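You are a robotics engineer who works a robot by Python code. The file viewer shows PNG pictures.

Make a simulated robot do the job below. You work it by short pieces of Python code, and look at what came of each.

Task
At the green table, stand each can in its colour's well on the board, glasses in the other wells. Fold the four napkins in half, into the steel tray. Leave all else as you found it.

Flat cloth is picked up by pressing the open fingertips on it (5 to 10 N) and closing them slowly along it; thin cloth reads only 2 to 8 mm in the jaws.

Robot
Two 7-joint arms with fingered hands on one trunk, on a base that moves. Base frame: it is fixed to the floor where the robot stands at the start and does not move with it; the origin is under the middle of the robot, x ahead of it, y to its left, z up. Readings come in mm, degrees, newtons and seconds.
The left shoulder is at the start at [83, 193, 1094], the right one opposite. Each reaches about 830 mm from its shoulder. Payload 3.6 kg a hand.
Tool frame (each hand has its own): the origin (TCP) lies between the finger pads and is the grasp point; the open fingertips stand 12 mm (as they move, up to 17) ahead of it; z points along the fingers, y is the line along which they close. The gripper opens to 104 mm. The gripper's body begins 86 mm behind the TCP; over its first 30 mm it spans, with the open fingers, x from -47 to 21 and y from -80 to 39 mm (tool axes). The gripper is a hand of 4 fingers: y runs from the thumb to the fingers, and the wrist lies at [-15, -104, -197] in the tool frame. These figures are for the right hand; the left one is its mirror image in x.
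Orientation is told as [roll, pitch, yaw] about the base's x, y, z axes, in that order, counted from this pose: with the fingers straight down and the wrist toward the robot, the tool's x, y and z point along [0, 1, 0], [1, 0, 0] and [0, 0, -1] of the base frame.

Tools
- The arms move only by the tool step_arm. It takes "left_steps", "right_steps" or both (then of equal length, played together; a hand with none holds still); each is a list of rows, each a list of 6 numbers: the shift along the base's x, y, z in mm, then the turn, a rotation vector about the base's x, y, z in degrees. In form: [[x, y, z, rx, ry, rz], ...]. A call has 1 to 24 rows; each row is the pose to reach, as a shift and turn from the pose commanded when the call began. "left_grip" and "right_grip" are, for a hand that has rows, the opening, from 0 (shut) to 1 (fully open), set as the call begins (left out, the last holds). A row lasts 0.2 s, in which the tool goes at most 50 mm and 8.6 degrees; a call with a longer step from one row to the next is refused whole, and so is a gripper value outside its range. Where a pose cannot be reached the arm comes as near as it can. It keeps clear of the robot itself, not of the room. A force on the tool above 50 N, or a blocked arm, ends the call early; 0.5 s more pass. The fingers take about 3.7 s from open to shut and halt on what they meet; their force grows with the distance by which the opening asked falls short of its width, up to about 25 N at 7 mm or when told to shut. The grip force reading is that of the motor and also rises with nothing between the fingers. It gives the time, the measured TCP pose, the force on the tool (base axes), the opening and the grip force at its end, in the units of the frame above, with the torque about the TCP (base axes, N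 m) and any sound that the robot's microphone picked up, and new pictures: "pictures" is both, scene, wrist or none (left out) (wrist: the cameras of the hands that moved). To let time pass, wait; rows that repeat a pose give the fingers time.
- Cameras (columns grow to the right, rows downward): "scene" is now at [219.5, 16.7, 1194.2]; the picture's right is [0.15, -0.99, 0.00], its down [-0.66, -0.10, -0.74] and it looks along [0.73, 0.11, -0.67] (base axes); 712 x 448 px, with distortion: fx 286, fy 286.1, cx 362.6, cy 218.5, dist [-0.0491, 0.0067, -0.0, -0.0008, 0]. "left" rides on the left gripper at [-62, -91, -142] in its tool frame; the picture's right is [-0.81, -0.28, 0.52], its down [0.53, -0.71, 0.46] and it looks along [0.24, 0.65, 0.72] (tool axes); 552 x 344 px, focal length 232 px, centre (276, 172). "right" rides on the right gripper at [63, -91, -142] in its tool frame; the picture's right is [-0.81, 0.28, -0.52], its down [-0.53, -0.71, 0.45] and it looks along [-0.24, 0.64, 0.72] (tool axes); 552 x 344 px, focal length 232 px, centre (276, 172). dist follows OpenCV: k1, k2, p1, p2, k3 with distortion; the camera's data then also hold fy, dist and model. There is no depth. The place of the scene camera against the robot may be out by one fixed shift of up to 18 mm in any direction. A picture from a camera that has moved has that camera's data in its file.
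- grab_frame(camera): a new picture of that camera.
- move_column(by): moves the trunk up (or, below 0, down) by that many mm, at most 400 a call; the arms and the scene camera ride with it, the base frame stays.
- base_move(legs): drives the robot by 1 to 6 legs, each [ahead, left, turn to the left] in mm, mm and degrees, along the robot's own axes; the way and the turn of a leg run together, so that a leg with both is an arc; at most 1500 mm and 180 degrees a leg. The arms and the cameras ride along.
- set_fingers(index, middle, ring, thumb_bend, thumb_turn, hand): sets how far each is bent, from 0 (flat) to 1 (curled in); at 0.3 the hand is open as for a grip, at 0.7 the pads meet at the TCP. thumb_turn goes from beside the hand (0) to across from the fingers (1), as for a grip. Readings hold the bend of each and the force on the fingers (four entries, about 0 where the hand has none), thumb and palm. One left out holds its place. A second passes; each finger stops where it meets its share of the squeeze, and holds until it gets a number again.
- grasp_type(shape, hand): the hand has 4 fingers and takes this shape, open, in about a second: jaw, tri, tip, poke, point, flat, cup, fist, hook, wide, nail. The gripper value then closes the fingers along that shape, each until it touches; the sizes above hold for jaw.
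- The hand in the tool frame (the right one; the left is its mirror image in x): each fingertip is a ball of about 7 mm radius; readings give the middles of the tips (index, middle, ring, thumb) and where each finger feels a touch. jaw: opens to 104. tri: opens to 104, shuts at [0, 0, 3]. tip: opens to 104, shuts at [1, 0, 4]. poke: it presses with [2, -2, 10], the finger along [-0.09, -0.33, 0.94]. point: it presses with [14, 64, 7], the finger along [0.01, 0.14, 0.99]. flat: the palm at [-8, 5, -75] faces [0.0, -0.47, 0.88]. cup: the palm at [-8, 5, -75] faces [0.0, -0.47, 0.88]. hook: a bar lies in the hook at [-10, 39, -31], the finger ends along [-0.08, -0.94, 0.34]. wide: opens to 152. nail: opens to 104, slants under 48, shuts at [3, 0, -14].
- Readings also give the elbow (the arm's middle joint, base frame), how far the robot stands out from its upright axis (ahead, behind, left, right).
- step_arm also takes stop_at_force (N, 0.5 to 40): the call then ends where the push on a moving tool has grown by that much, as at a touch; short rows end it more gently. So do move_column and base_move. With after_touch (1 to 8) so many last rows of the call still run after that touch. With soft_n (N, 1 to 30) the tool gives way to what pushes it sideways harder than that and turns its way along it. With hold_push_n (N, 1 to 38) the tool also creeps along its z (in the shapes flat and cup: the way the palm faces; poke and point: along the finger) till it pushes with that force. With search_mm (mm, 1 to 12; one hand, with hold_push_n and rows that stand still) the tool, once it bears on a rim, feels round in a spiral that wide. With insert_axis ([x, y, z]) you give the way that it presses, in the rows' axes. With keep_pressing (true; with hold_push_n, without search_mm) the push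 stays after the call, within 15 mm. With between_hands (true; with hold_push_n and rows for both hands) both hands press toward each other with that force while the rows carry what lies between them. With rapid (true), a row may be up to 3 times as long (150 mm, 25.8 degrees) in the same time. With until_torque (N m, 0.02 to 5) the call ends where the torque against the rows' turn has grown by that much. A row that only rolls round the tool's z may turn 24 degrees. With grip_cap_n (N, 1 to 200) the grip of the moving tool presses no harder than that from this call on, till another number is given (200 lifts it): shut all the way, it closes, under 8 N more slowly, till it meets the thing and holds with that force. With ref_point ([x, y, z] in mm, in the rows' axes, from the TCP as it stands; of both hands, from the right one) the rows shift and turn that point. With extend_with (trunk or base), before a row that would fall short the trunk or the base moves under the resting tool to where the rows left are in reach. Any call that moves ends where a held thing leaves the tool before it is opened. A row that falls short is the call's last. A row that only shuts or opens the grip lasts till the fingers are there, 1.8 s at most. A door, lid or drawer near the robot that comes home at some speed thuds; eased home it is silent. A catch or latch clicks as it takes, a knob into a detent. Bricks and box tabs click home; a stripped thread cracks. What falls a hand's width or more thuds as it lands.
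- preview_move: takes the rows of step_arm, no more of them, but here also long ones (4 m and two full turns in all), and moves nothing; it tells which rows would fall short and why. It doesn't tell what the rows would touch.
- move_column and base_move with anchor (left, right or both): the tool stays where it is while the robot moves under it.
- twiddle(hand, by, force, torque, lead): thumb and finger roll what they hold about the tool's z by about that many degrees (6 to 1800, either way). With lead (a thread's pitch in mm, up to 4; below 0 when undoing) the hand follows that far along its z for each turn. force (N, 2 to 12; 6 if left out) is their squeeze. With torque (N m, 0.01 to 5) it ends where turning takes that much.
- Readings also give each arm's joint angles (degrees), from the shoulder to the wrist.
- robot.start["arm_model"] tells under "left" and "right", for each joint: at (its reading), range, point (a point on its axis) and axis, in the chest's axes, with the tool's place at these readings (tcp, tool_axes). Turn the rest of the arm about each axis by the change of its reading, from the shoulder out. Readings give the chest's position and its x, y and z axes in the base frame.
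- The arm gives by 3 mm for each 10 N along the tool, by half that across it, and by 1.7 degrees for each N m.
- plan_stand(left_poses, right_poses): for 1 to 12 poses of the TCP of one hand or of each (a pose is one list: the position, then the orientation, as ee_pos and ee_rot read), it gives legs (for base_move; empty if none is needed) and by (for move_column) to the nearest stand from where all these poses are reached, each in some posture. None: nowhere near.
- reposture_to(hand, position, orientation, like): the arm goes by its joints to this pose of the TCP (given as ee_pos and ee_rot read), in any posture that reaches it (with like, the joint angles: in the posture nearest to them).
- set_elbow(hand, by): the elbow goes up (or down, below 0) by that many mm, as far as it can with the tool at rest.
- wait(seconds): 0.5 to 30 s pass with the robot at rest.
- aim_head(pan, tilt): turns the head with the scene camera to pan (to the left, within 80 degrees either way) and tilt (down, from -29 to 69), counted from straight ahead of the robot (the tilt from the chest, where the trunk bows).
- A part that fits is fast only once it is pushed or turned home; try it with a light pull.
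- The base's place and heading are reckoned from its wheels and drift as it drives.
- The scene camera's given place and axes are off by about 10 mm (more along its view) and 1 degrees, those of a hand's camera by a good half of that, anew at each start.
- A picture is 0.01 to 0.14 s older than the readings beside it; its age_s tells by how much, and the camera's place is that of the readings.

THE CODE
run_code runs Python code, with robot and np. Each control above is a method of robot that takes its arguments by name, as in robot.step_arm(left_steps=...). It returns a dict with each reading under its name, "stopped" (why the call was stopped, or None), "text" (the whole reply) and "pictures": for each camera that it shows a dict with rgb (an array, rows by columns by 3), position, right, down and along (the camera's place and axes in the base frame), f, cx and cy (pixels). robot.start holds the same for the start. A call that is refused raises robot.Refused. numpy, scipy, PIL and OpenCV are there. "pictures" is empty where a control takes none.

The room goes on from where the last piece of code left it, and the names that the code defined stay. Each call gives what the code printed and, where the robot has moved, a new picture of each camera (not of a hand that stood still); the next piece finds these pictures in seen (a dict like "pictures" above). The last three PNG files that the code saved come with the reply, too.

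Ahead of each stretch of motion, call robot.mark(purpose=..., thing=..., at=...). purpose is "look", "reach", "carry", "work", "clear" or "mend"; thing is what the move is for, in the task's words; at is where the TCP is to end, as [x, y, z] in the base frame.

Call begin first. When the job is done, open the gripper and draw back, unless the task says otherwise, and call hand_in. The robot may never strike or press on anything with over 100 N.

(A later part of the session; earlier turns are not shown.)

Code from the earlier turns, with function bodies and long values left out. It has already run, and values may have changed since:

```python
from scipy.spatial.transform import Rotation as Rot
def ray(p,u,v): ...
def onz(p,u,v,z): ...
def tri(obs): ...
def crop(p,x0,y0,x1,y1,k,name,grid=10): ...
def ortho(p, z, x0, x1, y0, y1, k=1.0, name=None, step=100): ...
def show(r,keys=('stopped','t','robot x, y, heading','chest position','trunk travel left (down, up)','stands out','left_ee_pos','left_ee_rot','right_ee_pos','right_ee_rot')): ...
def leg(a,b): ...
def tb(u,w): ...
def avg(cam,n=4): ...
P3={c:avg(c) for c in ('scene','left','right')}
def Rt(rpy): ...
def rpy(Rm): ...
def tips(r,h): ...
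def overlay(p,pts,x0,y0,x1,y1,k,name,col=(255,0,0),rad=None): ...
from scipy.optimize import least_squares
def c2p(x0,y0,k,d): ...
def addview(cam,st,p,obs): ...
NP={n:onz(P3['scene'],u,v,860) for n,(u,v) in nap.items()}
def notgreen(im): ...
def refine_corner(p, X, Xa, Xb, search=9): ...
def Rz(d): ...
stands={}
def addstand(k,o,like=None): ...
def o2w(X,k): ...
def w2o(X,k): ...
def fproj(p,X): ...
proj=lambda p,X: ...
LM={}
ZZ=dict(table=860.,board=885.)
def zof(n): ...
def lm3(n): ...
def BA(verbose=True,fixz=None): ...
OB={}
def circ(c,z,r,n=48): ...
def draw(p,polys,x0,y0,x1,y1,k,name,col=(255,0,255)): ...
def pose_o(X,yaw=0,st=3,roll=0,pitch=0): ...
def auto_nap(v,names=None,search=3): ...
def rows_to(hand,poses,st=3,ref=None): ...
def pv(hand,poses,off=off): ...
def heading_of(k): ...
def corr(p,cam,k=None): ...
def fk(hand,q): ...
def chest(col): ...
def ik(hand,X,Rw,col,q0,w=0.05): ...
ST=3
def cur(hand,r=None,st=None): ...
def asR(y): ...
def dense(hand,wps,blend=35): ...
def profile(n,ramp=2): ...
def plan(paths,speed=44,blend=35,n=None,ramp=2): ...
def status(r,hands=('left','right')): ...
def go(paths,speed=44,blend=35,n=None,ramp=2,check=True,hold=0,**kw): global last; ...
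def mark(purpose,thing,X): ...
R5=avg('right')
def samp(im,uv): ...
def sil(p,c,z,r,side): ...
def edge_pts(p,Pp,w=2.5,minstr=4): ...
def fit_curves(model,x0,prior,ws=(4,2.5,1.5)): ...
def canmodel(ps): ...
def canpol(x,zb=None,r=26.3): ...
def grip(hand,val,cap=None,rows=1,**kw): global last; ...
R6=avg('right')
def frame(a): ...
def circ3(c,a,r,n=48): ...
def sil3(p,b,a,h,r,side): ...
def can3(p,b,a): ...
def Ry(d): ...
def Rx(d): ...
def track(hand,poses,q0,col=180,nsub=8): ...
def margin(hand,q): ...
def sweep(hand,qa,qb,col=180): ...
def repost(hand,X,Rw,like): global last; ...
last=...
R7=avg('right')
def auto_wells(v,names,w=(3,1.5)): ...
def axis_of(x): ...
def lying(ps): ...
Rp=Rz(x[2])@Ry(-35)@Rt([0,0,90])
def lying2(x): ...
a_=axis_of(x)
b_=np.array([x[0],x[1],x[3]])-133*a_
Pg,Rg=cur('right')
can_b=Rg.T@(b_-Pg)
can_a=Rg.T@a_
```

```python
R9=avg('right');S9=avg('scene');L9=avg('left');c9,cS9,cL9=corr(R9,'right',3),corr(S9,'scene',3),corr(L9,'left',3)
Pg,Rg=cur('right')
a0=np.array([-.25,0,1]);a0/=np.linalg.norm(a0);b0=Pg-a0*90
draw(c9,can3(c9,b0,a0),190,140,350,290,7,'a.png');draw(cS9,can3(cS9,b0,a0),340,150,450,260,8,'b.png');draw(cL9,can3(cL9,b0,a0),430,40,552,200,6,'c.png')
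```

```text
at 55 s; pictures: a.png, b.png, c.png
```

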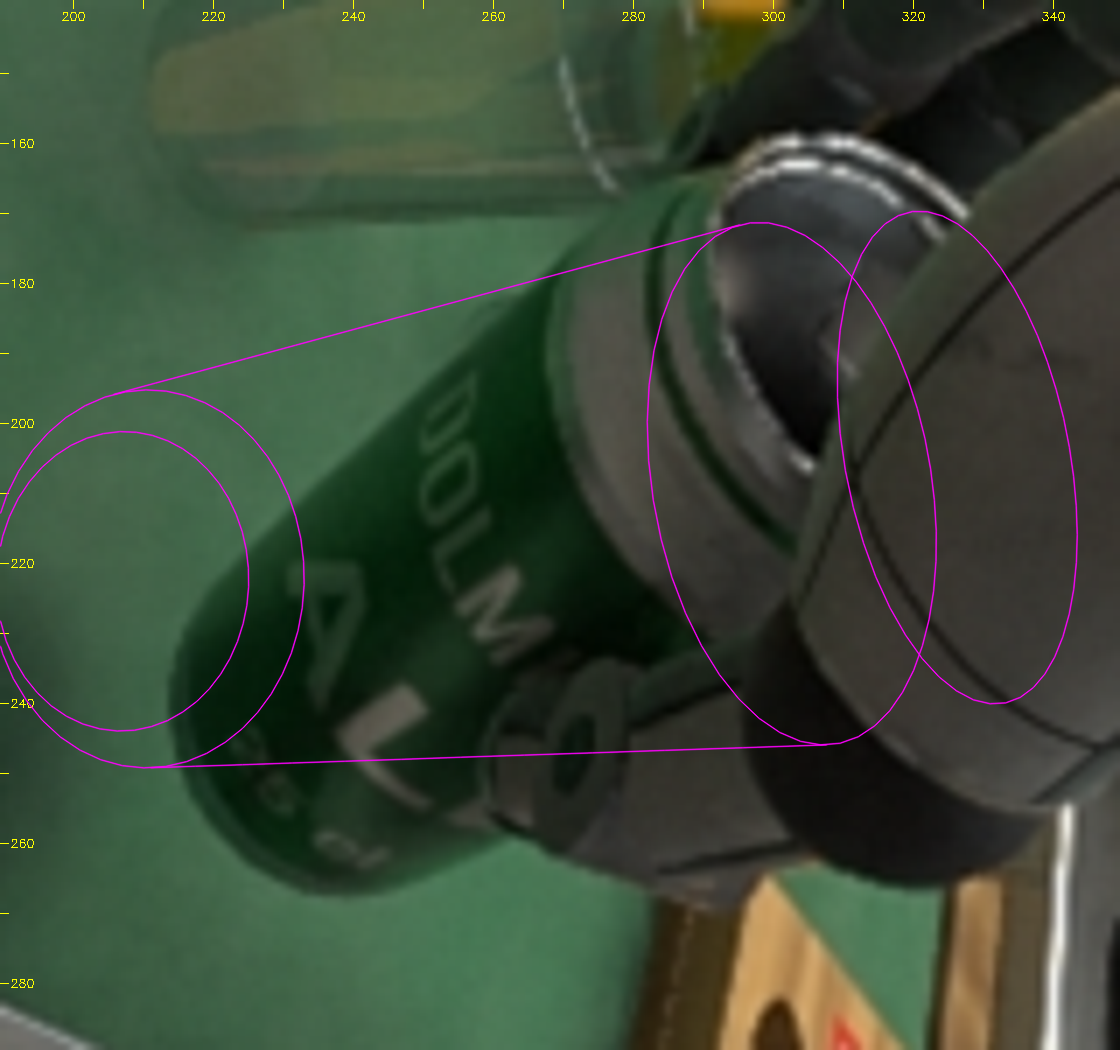

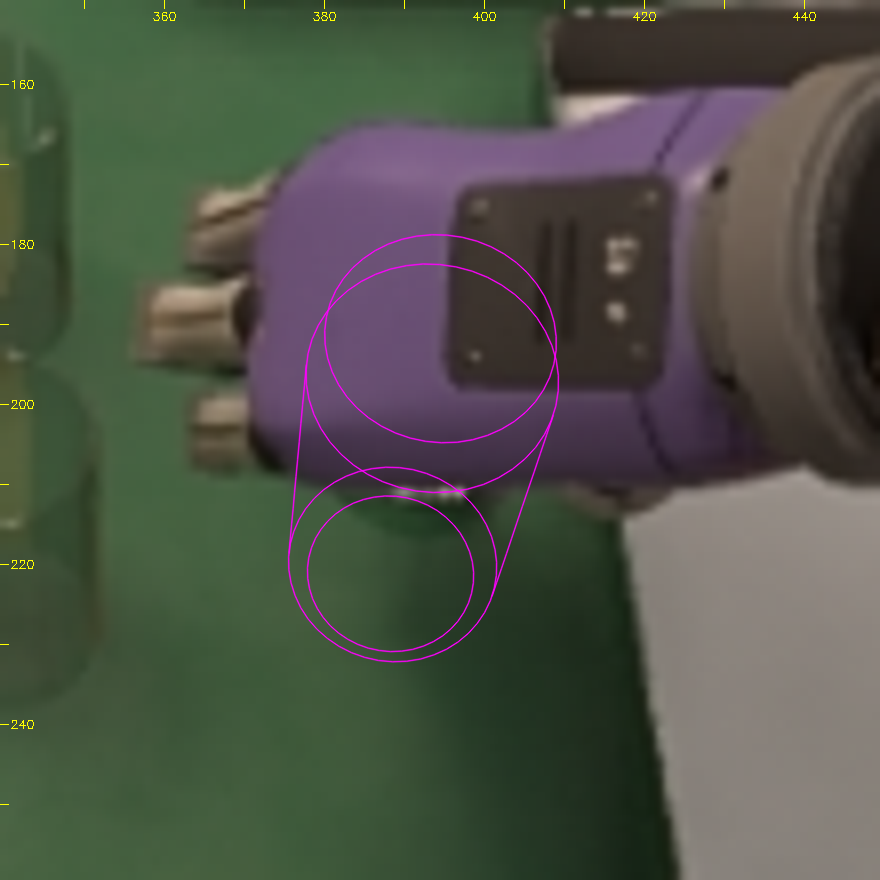

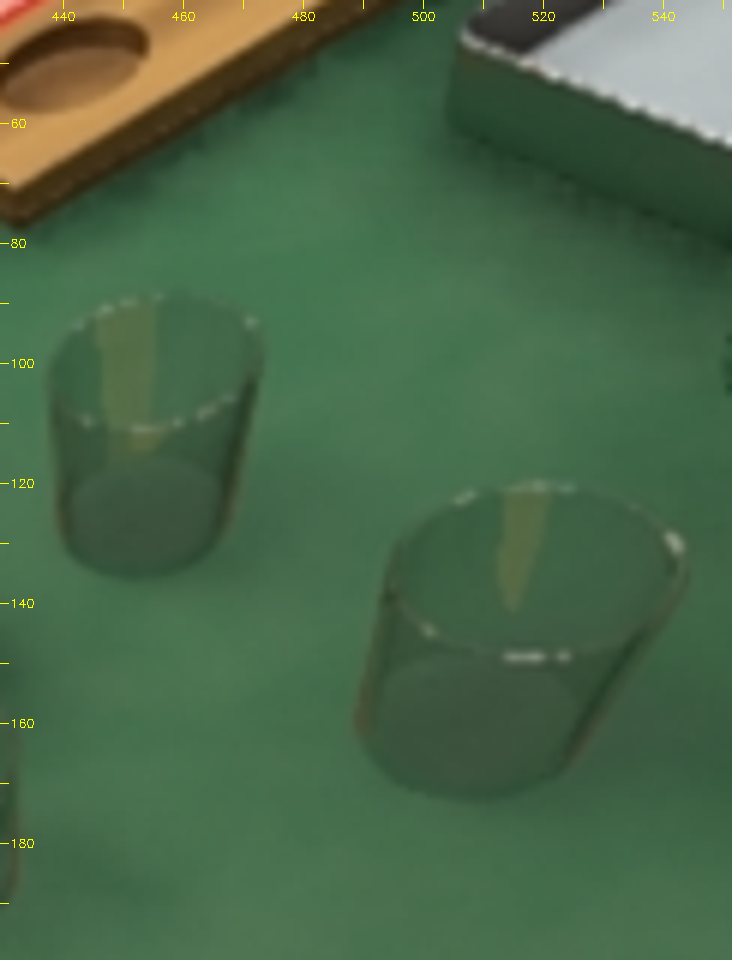

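```python
def toolcam(c,P,Rm):
    q=dict(c);q.update(position=Rm.T@(c['position']-P),right=Rm.T@c['right'],down=Rm.T@c['down'],along=Rm.T@c['along']);return q
def held(x):
    a=Rx(x[3])@Ry(x[4])@np.array([0,0,-1.]);return np.array([x[0],x[1],0])-a*x[2],a
def arc3(p,c,a,r,d0,d1,n=16):
    # angles from the side facing the camera
    a=np.array(a,float);d=p['position']-c;d=d-a*(d@a);d/=np.linalg.norm(d);e=np.cross(a,d);t=np.radians(np.linspace(d0,d1,n))
    return c+r*(np.cos(t)[:,None]*d+np.sin(t)[:,None]*e)
t9=toolcam(c9,Pg,Rg)
# hand-picked outline points -> distance of ray from the axis
px=c2p(190,140,7,dict(s1=(545,272),s2=(400,400),s3=(215,572),s4=(490,847),s5=(410,883),t1=(815,134),t2=(900,158),t3=(965,203),t4=(722,195),b1=(168,710),b2=(230,850),b3=(340,897),m1=(545,340),m2=(570,470),m3=(660,600)))
def d_axis(p,uv,b,a):
    o,d=ray(p,*uv);n=np.cross(d,a);return abs((o-b)@n)/np.linalg.norm(n)
def d_circ(p,uv,c,a,r):
    U=proj(p,circ3(c,a,r,400));return np.linalg.norm(U-uv,axis=1).min()
def f(x):
    b,a=held(x);e=[d_axis(t9,px[k],b,a)-26.5 for k in px if k[0]=='s']
    e+=[.7*d_circ(t9,px[k],b+133*a,a,23) for k in px if k[0]=='t']+[d_circ(t9,px[k],b+6*a,a,26.3) for k in px if k[0]=='b']+[.7*d_circ(t9,px[k],b+115*a,a,26.5) for k in px if k[0]=='m']
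    return np.r_[e,x[1]/.7]
so=least_squares(f,[0,0,90,0,0],diff_step=None,x_scale=1,jac='3-point');print(so.x,so.fun)
bT,aT=held(so.x);print(bT,aT*100,Pg+Rg@bT,Rg@aT*100)
draw(t9,can3(t9,bT,aT),190,140,350,290,7,'a.png');draw(cS9,can3(cS9,Pg+Rg@bT,Rg@aT),340,150,450,260,8,'b.png')
```

```text
[-3.3  0.1 88.3  0.9  0. ] [ 0.6  0.8  0.1 -0.1  0.4  0.2  0.4  0.4  1.   0.6  0.2  0.3  0.8  0.2  0.8  0.2]
[-3.2 -1.2 88.3] [  -0.     1.6 -100. ] [493.4 -60.5 904.3] [-57.    5.7  81.9]
at 55 s; pictures: a.png, b.png
```

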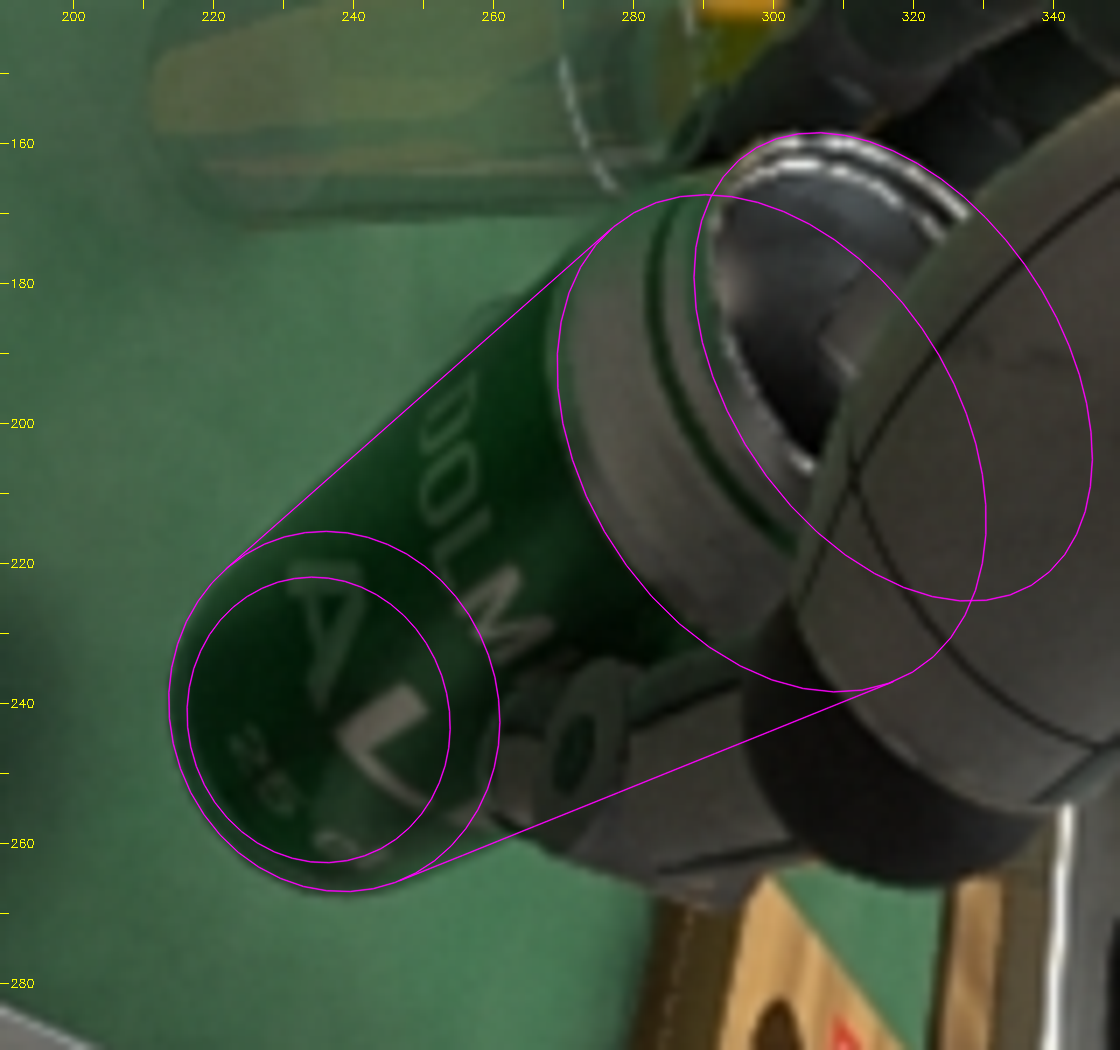

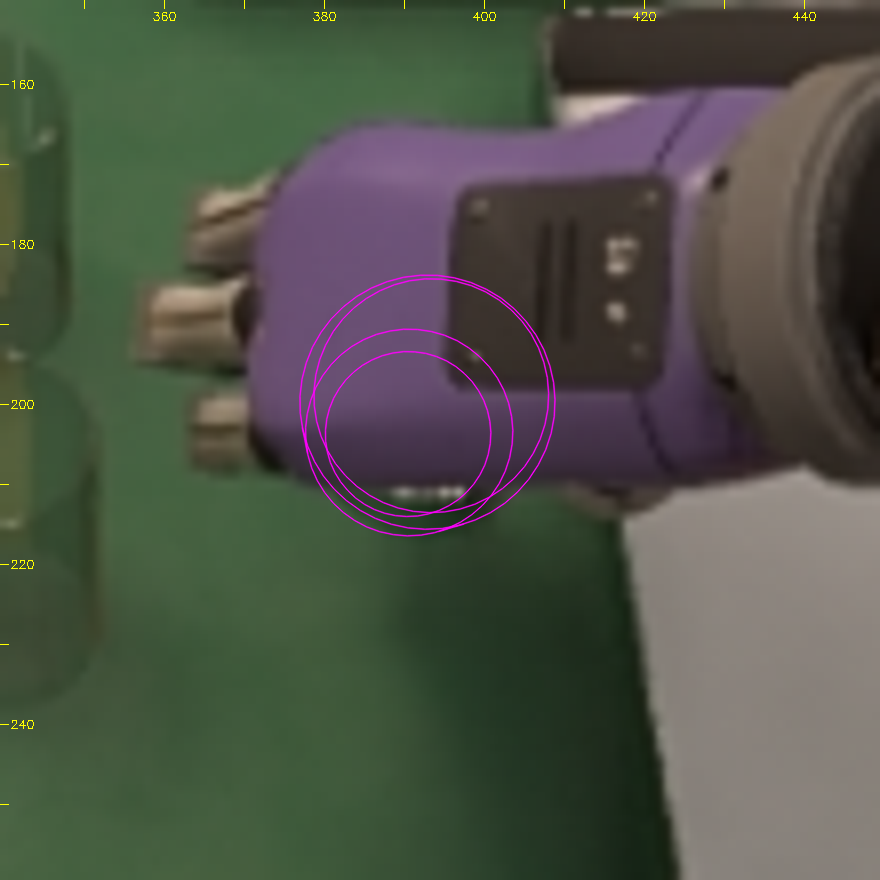

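```python
mark('carry','green can',[*LM['wG'],955])
go({'right':[([450,-70,1020],Rz(-30)@Ry(-20)@Rt([0,0,90])),([600,-118,1020],5)]},speed=36,right_grip=0.37,grip_cap_n=13)
def drive(legs,k,**kw):
    global last,ST
    last=robot.base_move(legs=legs,**kw);o=last['robot x, y, heading']
    addstand(k,o,like=ST);stands[k]['h']=o[2];ST=k;print('robot in W',stands[k]['x'][:2],'heading',o[2]+stands[k]['x'][2]);status(last)
drive([[185,-20,0]],4)
```

```text
right t 58.9 [ 599.7 -117.1 1019.5] [-0.2  0.4  4.9] F [ 0.1 -0.1 -2.7] w 44.9 gf 12.5 ff [8.7, 3.9, 0.0, 0.0, 11.9, 0.0] q [75, 30, -57, 87, 39, -77, 41] el [ 284.2 -325.3 1158. ]
  | right_touch: [[4.9, 26.7, 3.7], [-9.1, 26.8, 3.6], -, [-1.1, -25.5, 3.5]]
robot in W [187.9 -20.9] heading 0.0
left t 61.0 [ 571.5  328.7 1219.8] [-0.2  0.1 -0.1] F [-0.2 -0.1  0.1] w 103.6 gf 0.0 ff [0.0, 0.0, 0.0, 0.0, 0.0, 0.1] q [30, 95, 10, 124, 87, -77, 36] el [ 233.4  484.6 1321. ]
right t 61.0 [ 783.9 -137.9 1020.1] [-0.3  0.3  5. ] F [-0.3  0.2 -2.6] w 45.2 gf 13.1 ff [8.8, 5.6, 0.0, 0.0, 11.9, 0.1] q [75, 30, -57, 87, 39, -76, 41] el [ 468.5 -346.  1158. ]
  | right_touch: [[5.0, 26.2, 4.2], [-8.2, 26.1, 3.3], -, [-1.3, -26.3, 2.6]]
at 61 s; pictures: scene, right, left
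```

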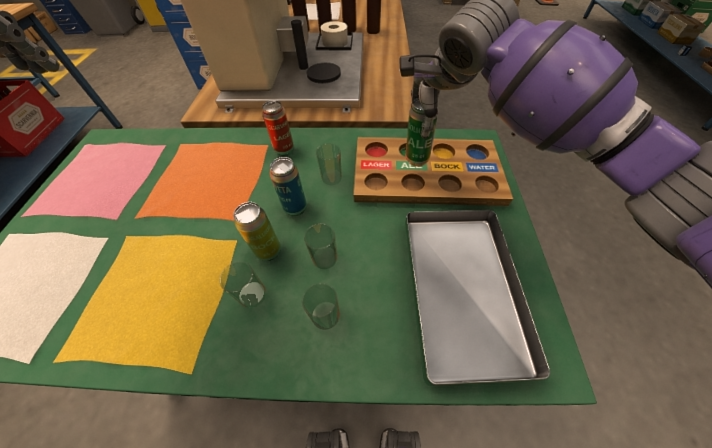

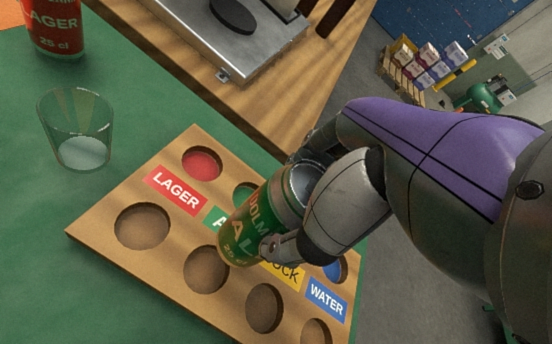

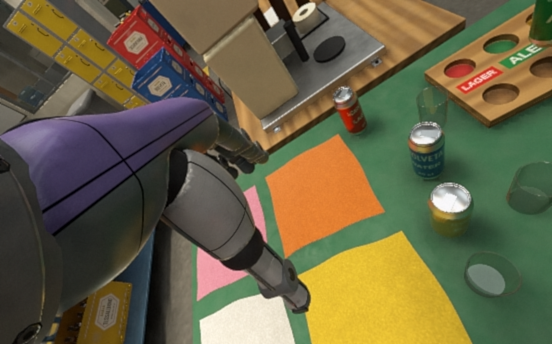

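```python
P10={c:avg(c) for c in ('scene','left','right')}
vS10=addview('scene',4,P10['scene'],{});vL10=addview('left',4,P10['left'],{});vR10=addview('right',4,P10['right'],{})
auto_nap(vS10,[n for n in NP if n not in('nW_BL','nW_FL','nY_BR')],search=5);auto_nap(vL10,['nO_BR','nO_FR','nY_BR','nO_FL','nY_BL'],search=5)
BA(False)
auto_wells(vS10,['wR','wY','wB','f1','f2','f3','f4']);auto_wells(vL10,['wR','wG','f1']);auto_wells(vR10,['wR','f1','f3'],w=(4,3,1.5))
BA()
for n in ('wR','wG','wY','wB','f1','f2','f3','f4'): print(n,LM[n])
def wellpol(): return [circ(LM[n],ZZ['board'],27.7 if n[0]=='w' else 25.6) for n in ('f1','f2','f3','f4','wR','wG','wY','wB')]+[[lm3(n) for n in ('bFR','bFL','bBL','bBR','bFR')]]
Pg,Rg=cur('right');cR10,cS10=corr(P10['right'],'right',4),corr(P10['scene'],'scene',4)
draw(cR10,wellpol()+can3(cR10,Pg+Rg@bT,Rg@aT),60,115,360,344,4,'a.png');draw(cS10,wellpol()+can3(cS10,Pg+Rg@bT,Rg@aT),345,80,520,210,7,'b.png')
```

```text
wR [ 2.3 -1.4 27.4] 0.12
wY [ 1.3 -0.9 27.3] 0.11
wB [ 0.9 -1.1 27.5] 0.1
f1 [ 1.6 -1.1 25.7] 0.02
f2 [ 1.9 -1.  25.7] 0.02
f3 [ 1.5 -0.4 25.7] 0.1
f4 [ 0.7 -0.9 25.7] 0.02
wR [ 1.8  0.2 27.3] 0.11
wG [ 1.3  0.4 27.3] 0.12
f1 [ 0.9  0.6 25.7] 0.12
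wR [ 4.3 -1.8 27.8] 0.03
f1 [ 3.3 -1.9 26.1] 0.01
f3 [ 3.5 -1.5 26. ] 0.1
scene [-1.48, -1.94, 10.58, -0.84, -0.31, 0.53] sd [0.86, 1.13, 1.12, 0.06, 0.07, 0.05]
left [-1.44, -1.15, 0.2, -0.55, -0.17, -0.25] sd [1.69, 1.64, 2.34, 0.11, 0.14, 0.08]
right [-0.57, 4.1, -3.75, -0.22, 0.02, 0.1] sd [1.71, 1.14, 2.35, 0.08, 0.1, 0.1]
shift [-4.98, -10.42, 2.58, -0.0, -0.0, -0.0] sd [1.11, 1.41, 2.55, 0.01, 0.01, 0.01]
stand 0 [ 20.4 -79.9  -3.9]
stand 2 [ 25.8 -30.7  -2.3]
stand 4 [-1.6  0.4  0. ]
{'table': np.float64(853.434959554499), 'board': np.float64(882.8584361791485)} [1.7 2.9]
scene 3 28 rms 0.36 []
right 3 13 rms 0.38 []
left 3 14 rms 0.19 []
scene 0 16 rms 0.39 []
scene 0 11 rms 0.55 []
scene 2 16 rms 0.67 []
left 2 9 rms 0.41 []
right 2 14 rms 0.52 []
scene 3 10 rms 0.22 []
right 3 2 rms 0.32 []
scene 3 14 rms 0.36 []
right 3 4 rms 0.16 []
scene 4 19 rms 0.32 []
left 4 8 rms 1.38 [('nY_BL', np.float64(3.8))]
right 4 3 rms 0.21 []
wR [866.1 -57.4]
wG [ 862.4 -141.2]
wY [ 858.9 -224.9]
wB [ 856.3 -308.5]
f1 [758.6 -53. ]
f2 [ 754.6 -136.8]
f3 [ 751.6 -220.5]
f4 [ 748.1 -304.1]
at 61 s; pictures: a.png, b.png
```

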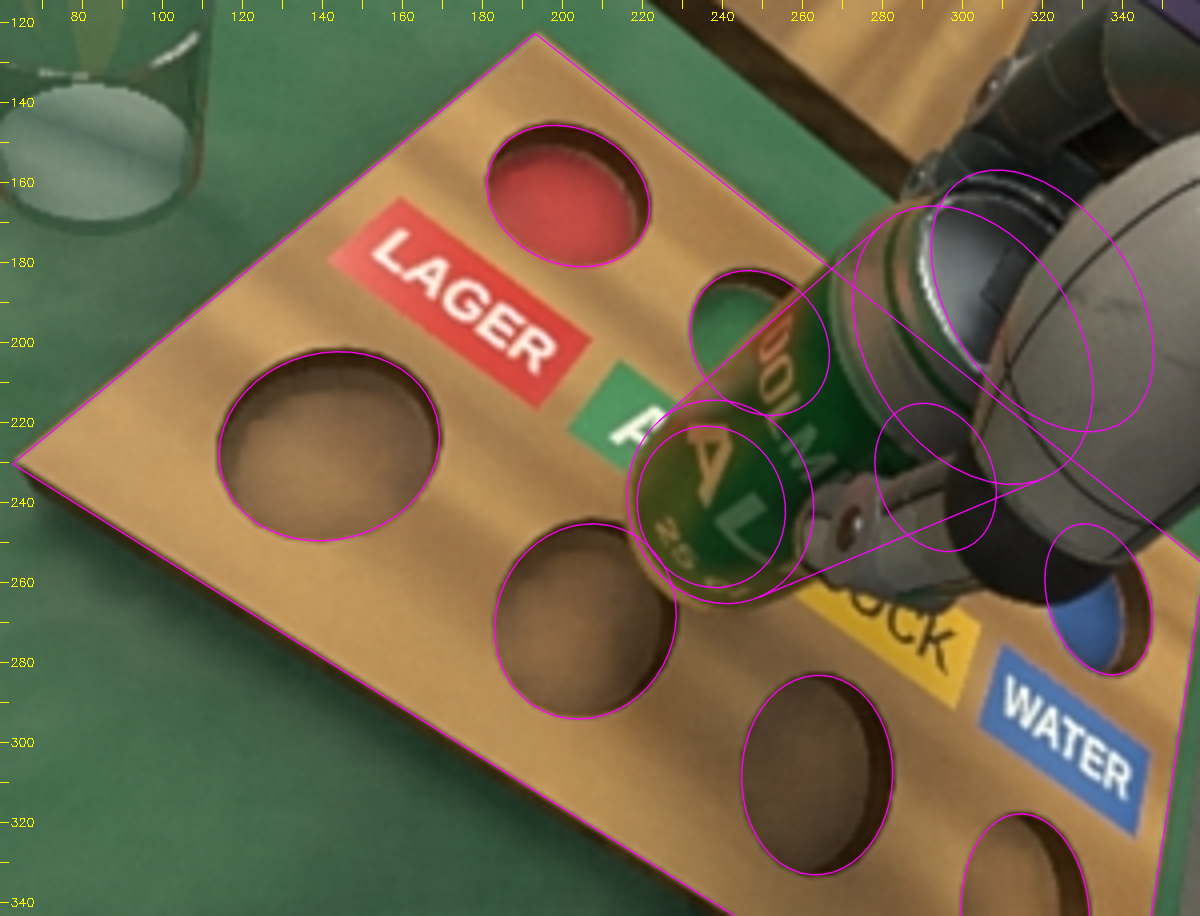

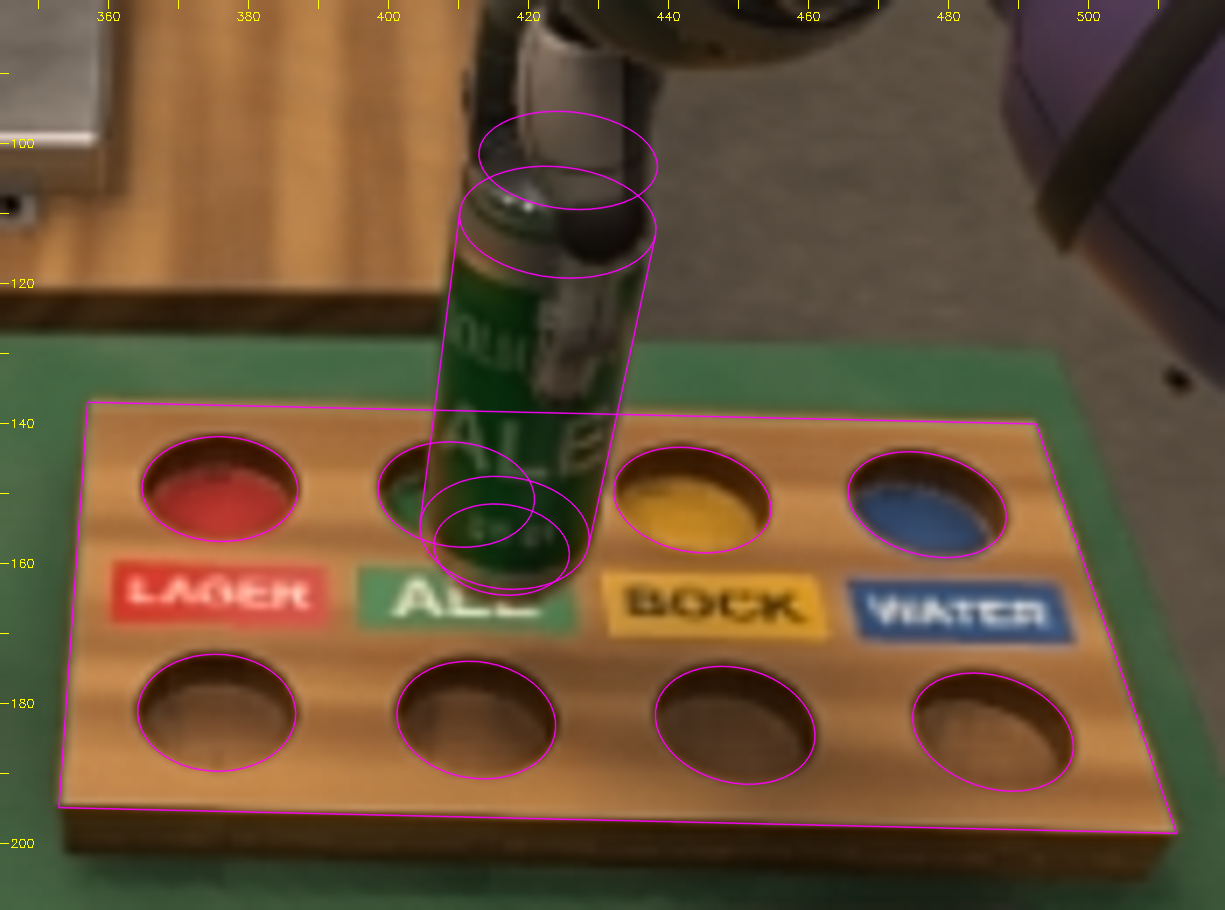

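```python
vL10['obs'].pop('nY_BL')
def fit_held(hand,ps,x0,ws=(3,2,1.5)):
    Pg,Rg=cur(hand);ts=[toolcam(p,Pg,Rg) for p in ps];sx=1 if hand=='right' else -1
    def m(x):
        b,a=held(x);out=[]
        for i,t in enumerate(ts):
            if i==0:
                for sd in (1,-1):
                    Pp=sil3(t,b,a,np.linspace(10,105,24),26.5,sd)
                    if proj(t,Pp)[:,1].mean()>proj(t,b+57*a)[0,1]: Pp=sil3(t,b,a,np.linspace(8,24,6),26.5,sd)
                    out.append((t,Pp))
                out.append((t,arc3(t,b+6*a,a,26.3,-75,75,20)))
            else:
                out+=[(t,sil3(t,b,a,np.linspace(10,100,16),26.5,sd)) for sd in (1,-1)]
        return out
    x,e=fit_curves(m,x0,np.array([4,1,4,3,3.]),ws=ws);return x,e
xh,e=fit_held('right',[cR10,cS10],so.x);print(xh,e);bT,aT=held(xh);print(bT,aT*100)
def over(well,zb,yaw,bT,aT):
    Rm=Rt([0,0,yaw]);a=Rm@aT;ax=np.cross(a,[0,0,1.]);Rm=Rot.from_rotvec(ax).as_matrix()@Rm
    return np.array([*LM[well],zb])-Rm@bT,Rm
X,Rm=over('wG',ZZ['board']+7,5,bT,aT);print(X,rpy(Rm))
go({'right':[(X+[-8,0,30],Rm),(X,Rm)]},speed=30,blend=25)
def look(hand,box=None):
    global cW,cSn,pW,pS
    pW,pS=avg(hand),avg('scene');cW,cSn=corr(pW,hand,ST),corr(pS,'scene',ST)
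def showheld(hand,bT,aT,fn=can3):
    Pg,Rg=cur(hand);b=Pg+Rg@bT;a=Rg@aT
    u,v=proj(cW,b)[0].astype(int);draw(cW,wellpol()+fn(cW,b,a),max(u-70,0),max(v-80,0),min(u+70,552),min(v+60,344),7,'a.png')
    u,v=proj(cSn,b)[0].astype(int);draw(cSn,wellpol()+fn(cSn,b,a),max(u-50,0),max(v-70,0),u+50,v+30,8,'b.png');print('bottom',b,'axis',a*100)
look('right');showheld('right',bT,aT)
```

```text
[-2.2  0.2 89.   2.4 -1.4] 0.3762656255301994
[-4.4 -3.5 88.9] [  2.4   4.1 -99.9]
[ 862.  -139.   978.9] [ 1.4 -2.4  5. ]
right t 62.6 [ 863.  -139.2  979.2] [ 1.3 -2.4  5. ] F [-0.2  0.3 -2.4] w 45.2 gf 13.3 ff [8.7, 5.6, 0.0, 0.1, 11.9, 0.0] q [78, 19, -56, 58, 39, -60, 29] el [ 490.6 -290.8 1161. ]
  | right_touch: [[5.0, 25.5, 4.6], [-8.6, 25.6, 4.2], -, [-0.1, -25.5, 3.3]]
bottom [ 863.4 -141.5  890.2] axis [ -0.1   0.1 100. ]
at 63 s; pictures: scene, right, a.png, b.png
```

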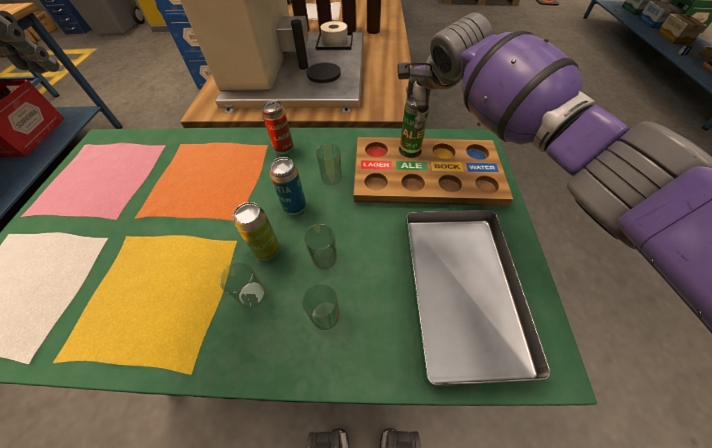

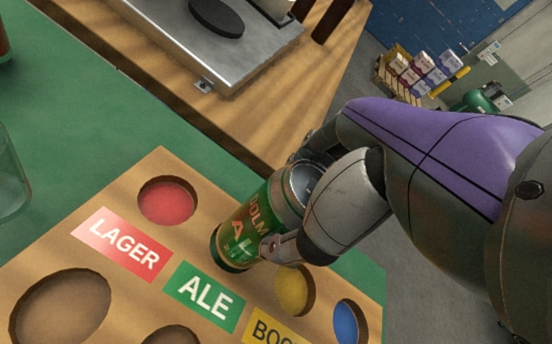

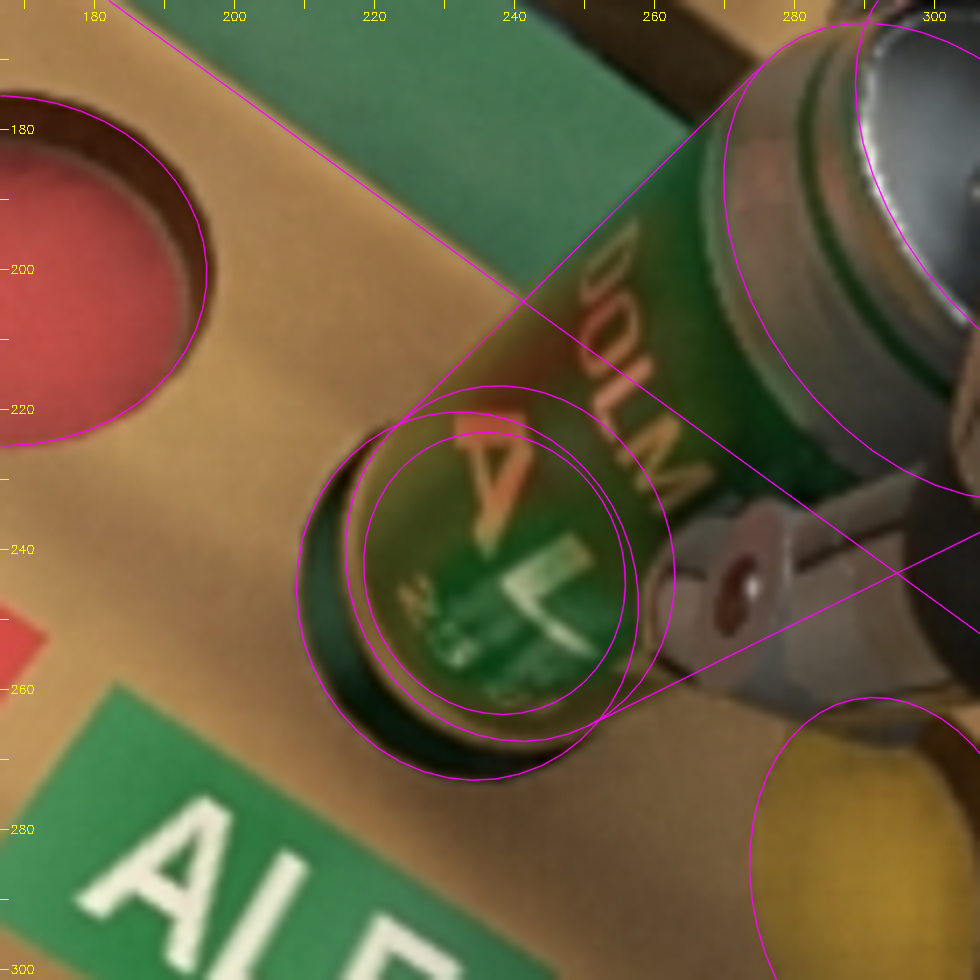

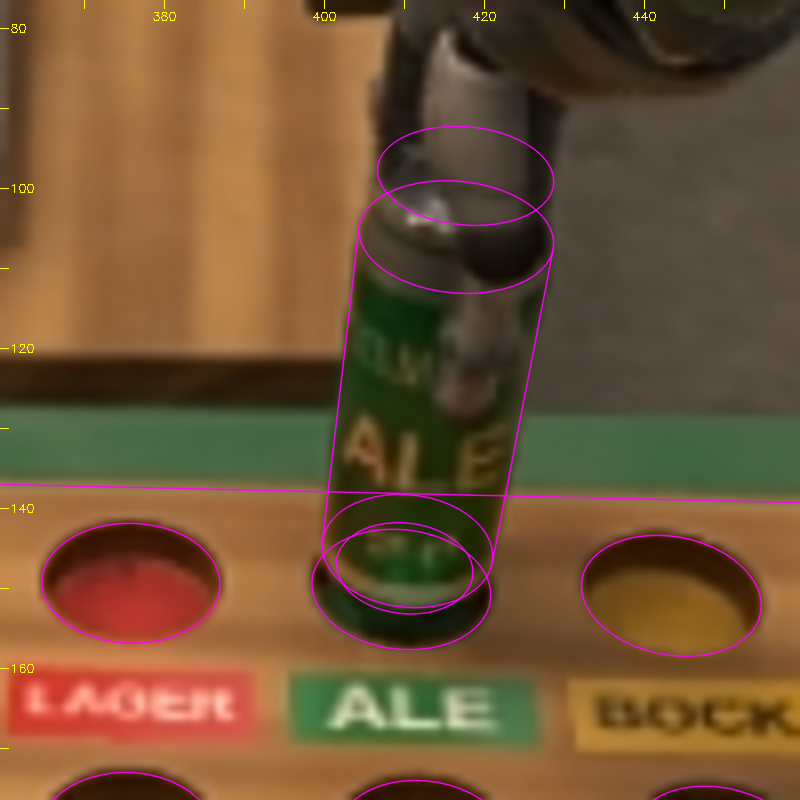

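```python
def rel(hand,d,n,**kw):
    global last
    d=np.array(d,float)@Rz(stands[ST]['x'][2]);last=robot.step_arm(**{hand+'_steps':[[*map(float,d*(i+1)/n),0,0,0] for i in range(n)]},**kw);status(last,[hand]);return last
rel('right',[-0.5,0,-34],9,stop_at_force=4)
look('right');showheld('right',bT,aT)
```

```text
STOPPED: stopped in row 8 (right hand): the force on the tool changed by as much as was asked; the commanded pose now lies on the row's line, as far along as the tool got
right t 64.6 [ 862.3 -139.4  959.2] [ 1.3 -2.4  5. ] F [-0.3 -0.1 -1.4] w 45.5 gf 12.9 ff [8.7, 5.3, 0.0, 0.1, 12.1, 0.1] q [76, 18, -56, 56, 38, -57, 29] el [ 487.5 -286.9 1152. ]
  | right_touch: [[4.1, 26.7, 4.3], [-9.0, 26.3, 3.4], -, [-1.0, -25.5, 2.6]]
bottom [ 862.7 -141.7  870.2] axis [ -0.1   0.1 100. ]
at 65 s; pictures: scene, right, a.png, b.png
```

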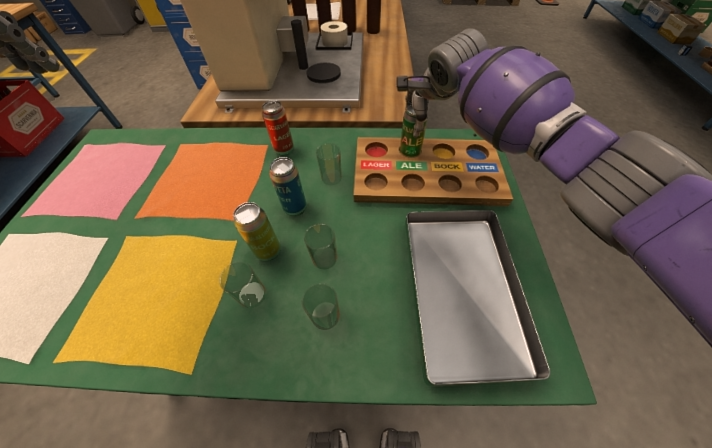

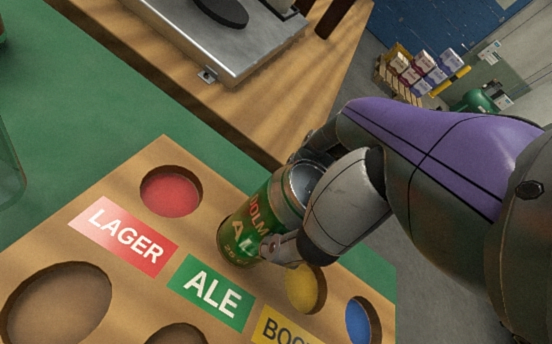

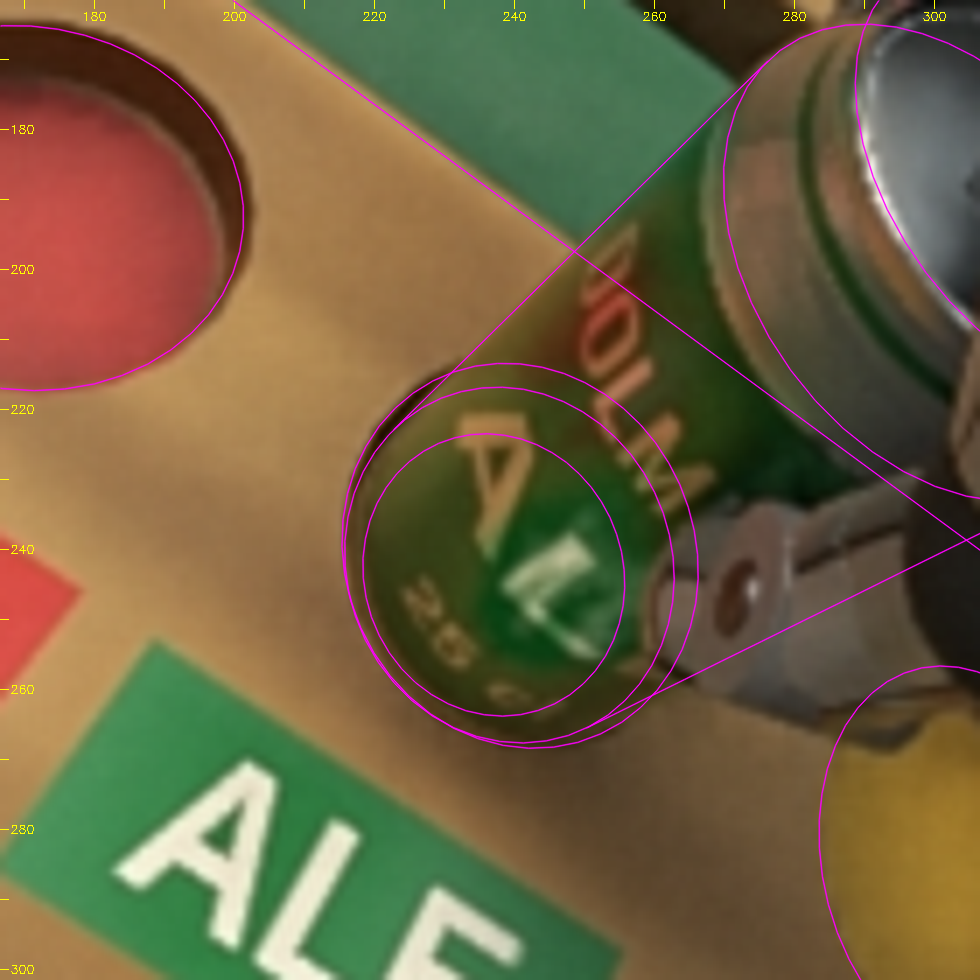

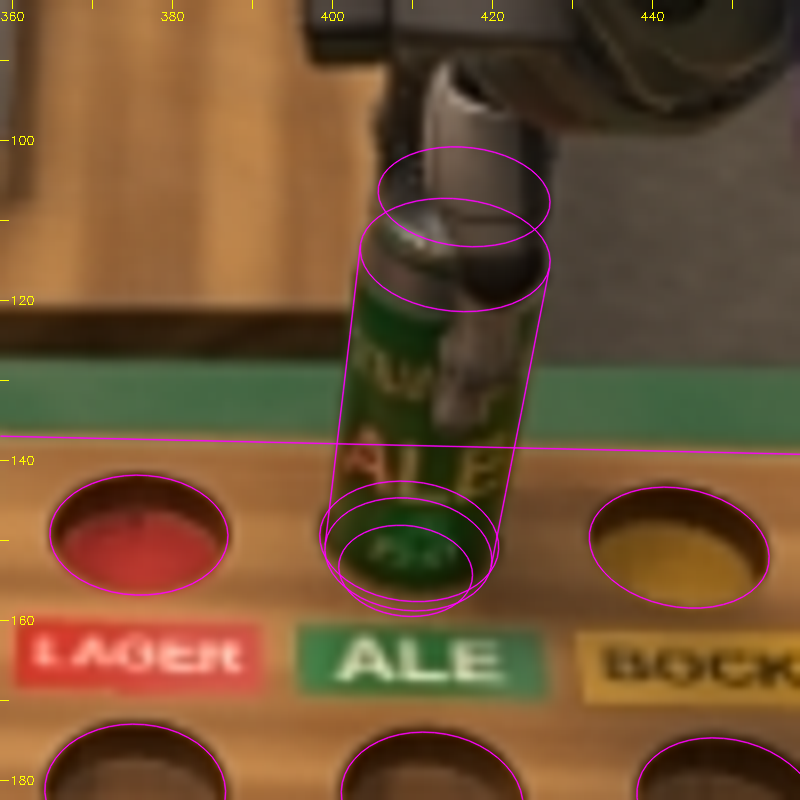

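```python
pol=[circ(LM['wR'],ZZ['board']-d,28) for d in (0,14,20)]
draw(cW,pol,125,150,215,230,10,'a.png')
```

```text
at 65 s; pictures: a.png
```

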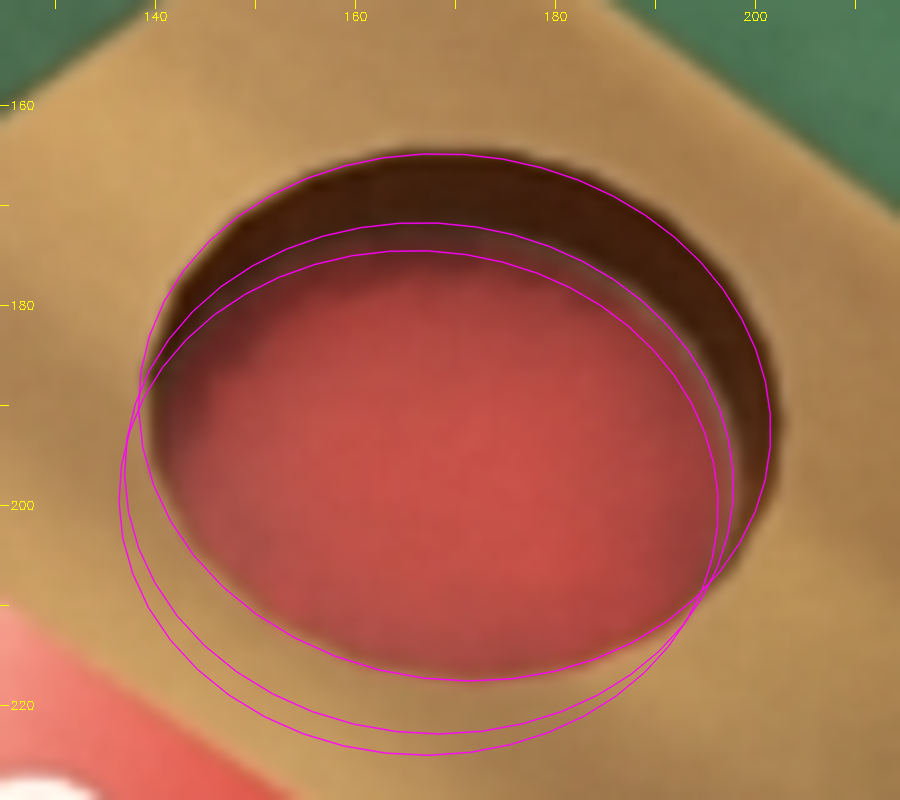

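```python
def allviews(): return dict(S3=corr(P3['scene'],'scene',3),L3=corr(P3['left'],'left',3),R3=corr(P3['right'],'right',3),R5=corr(R5,'right',3),R6=corr(R6,'right',3),R7=corr(R7,'right',3),S10=corr(P10['scene'],'scene',4),L10=corr(P10['left'],'left',4),R10=corr(P10['right'],'right',4))
V=allviews()
for n,vs in dict(red=['L3','S10','L10','R10'],blue=['R3','R5','S10','L10'],yellow=['S3','R5','S10','L3']).items():
    x,e=fit_curves(canmodel([V[k] for k in vs]),[*OB[n][:2],26.5],np.array([10,10,.5]));print(n,x,e,OB[n]);OB[n]=np.array([x[0],x[1],986.5])
mark('clear','green can',[*LM['wG'],1035])
grip('right',0.72)
B=OB['blue'];p_,R_c=cur('right')
def tcp_for(hand,c,z,yaw,dx=-3):
    sx=1 if hand=='right' else -1;return np.array([c[0],c[1],z])-Rt([0,0,yaw])@np.array([dx*sx,0,0])
mark('reach','blue can',[B[0],B[1],950])
go({'right':[([p_[0],p_[1],1050],5),(tcp_for('right',B,1050,30)+[10,-25,0],28),(tcp_for('right',B,1015,30),30)]},blend=30)
look('right');draw(cW,canpol(B,r=26.5),160,160,320,320,6,'a.png')
```

```text
red [899.  182.7  25. ] 0.16245605094222249 [895.5 182.6 991.2]
blue [704.5 128.4  25.6] 0.3483567962648123 [705.7 129.4 989.6]
yellow [596.2 168.6  26. ] 0.3653814129043078 [597.9 169.7 989.1]
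right t 66.0 [ 862.2 -139.5  959.1] [ 1.3 -2.4  5. ] F [-0.3  0.2  0. ] w 76.6 gf 0.0 ff [0.0, 0.0, 0.0, 0.1, 0.1, 0.0] q [76, 18, -56, 56, 38, -57, 29] el [ 487.5 -286.9 1153. ]
[[5.6, 44.9, 3.9], [-10.8, 44.1, 4.1], [-27.0, 44.3, 0.6], [1.3, -46.3, 3.0]]
right t 68.7 [ 702.3  131.1 1014.5] [-0.1  0.2 29.7] F [-0.3 -0.  -0.1] w 76.6 gf 0.0 ff [0.0, 0.0, 0.0, 0.1, 0.1, 0.0] q [77, 0, -66, 80, 35, -77, 39] el [ 495.7 -187.4 1149. ]
at 69 s; pictures: scene, right, a.png
```

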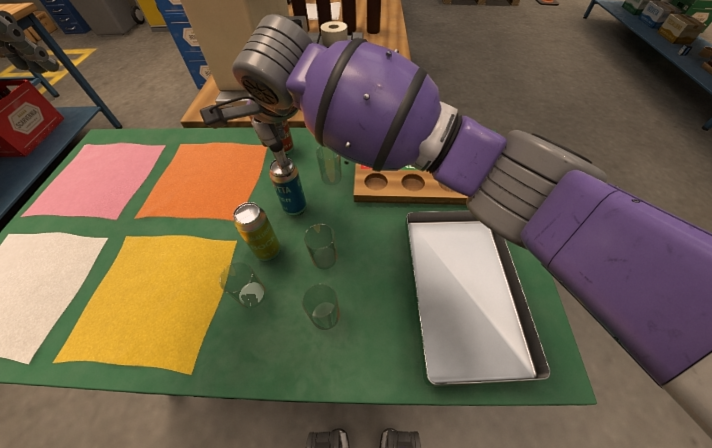

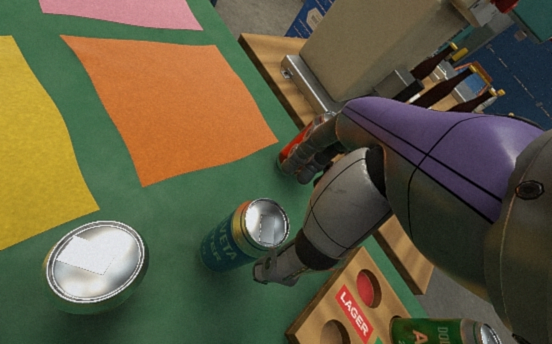

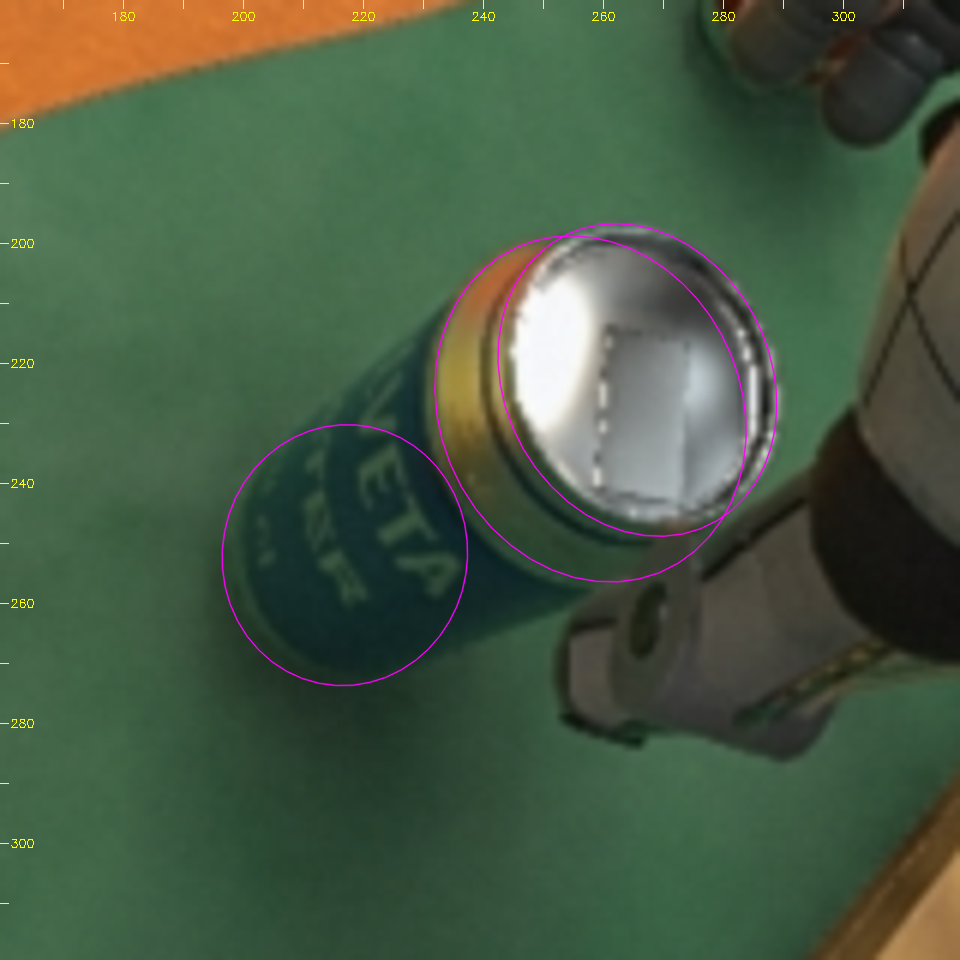

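```python
go({'right':[(tcp_for('right',B,948,30),30)]},speed=26)
look('right');draw(cW,canpol(B,r=26.5),190,130,350,290,6,'a.png')
x,e=fit_curves(lambda x:[(cW,sil(cW,x,np.linspace(870,960,20),26.5,1)),(cW,arc3(cW,np.array([x[0],x[1],ZZ['table']+6]),[0,0,1],26.3,-75,75,20))],B[:2],np.array([5,5.]),ws=(2,1.5));print(x-B[:2],e)
if np.linalg.norm(x-B[:2])<3.5: grip('right',0.37,cap=13,rows=2)
```

```text
right t 70.2 [703.3 131.4 948.4] [ 0.4 -0.1 30.2] F [-0.2  0.2 -0.2] w 76.6 gf 0.1 ff [0.0, 0.1, 0.1, 0.0, 0.0, 0.0] q [72, 1, -70, 75, 31, -68, 38] el [ 480.9 -188.4 1123. ]
[-1.  -0.8] 0.15091215529225224
right t 71.5 [703.3 131.4 948.2] [ 0.4  0.  30.2] F [-0.1  0.2 -0.2] w 45.5 gf 13.4 ff [6.9, 4.5, 0.0, 0.1, 10.5, 0.0] q [72, 1, -70, 75, 31, -68, 38] el [ 480.9 -188.4 1123. ]
  | right_touch: [[3.2, 25.2, 4.3], [-10.9, 24.9, 4.3], -, [-0.6, -27.1, 2.7]]
[[5.3, 28.9, 4.1], [-10.5, 29.9, 3.8], [-27.2, 22.9, 0.3], [0.5, -32.1, 3.4]]
at 72 s; pictures: scene, right, a.png
```

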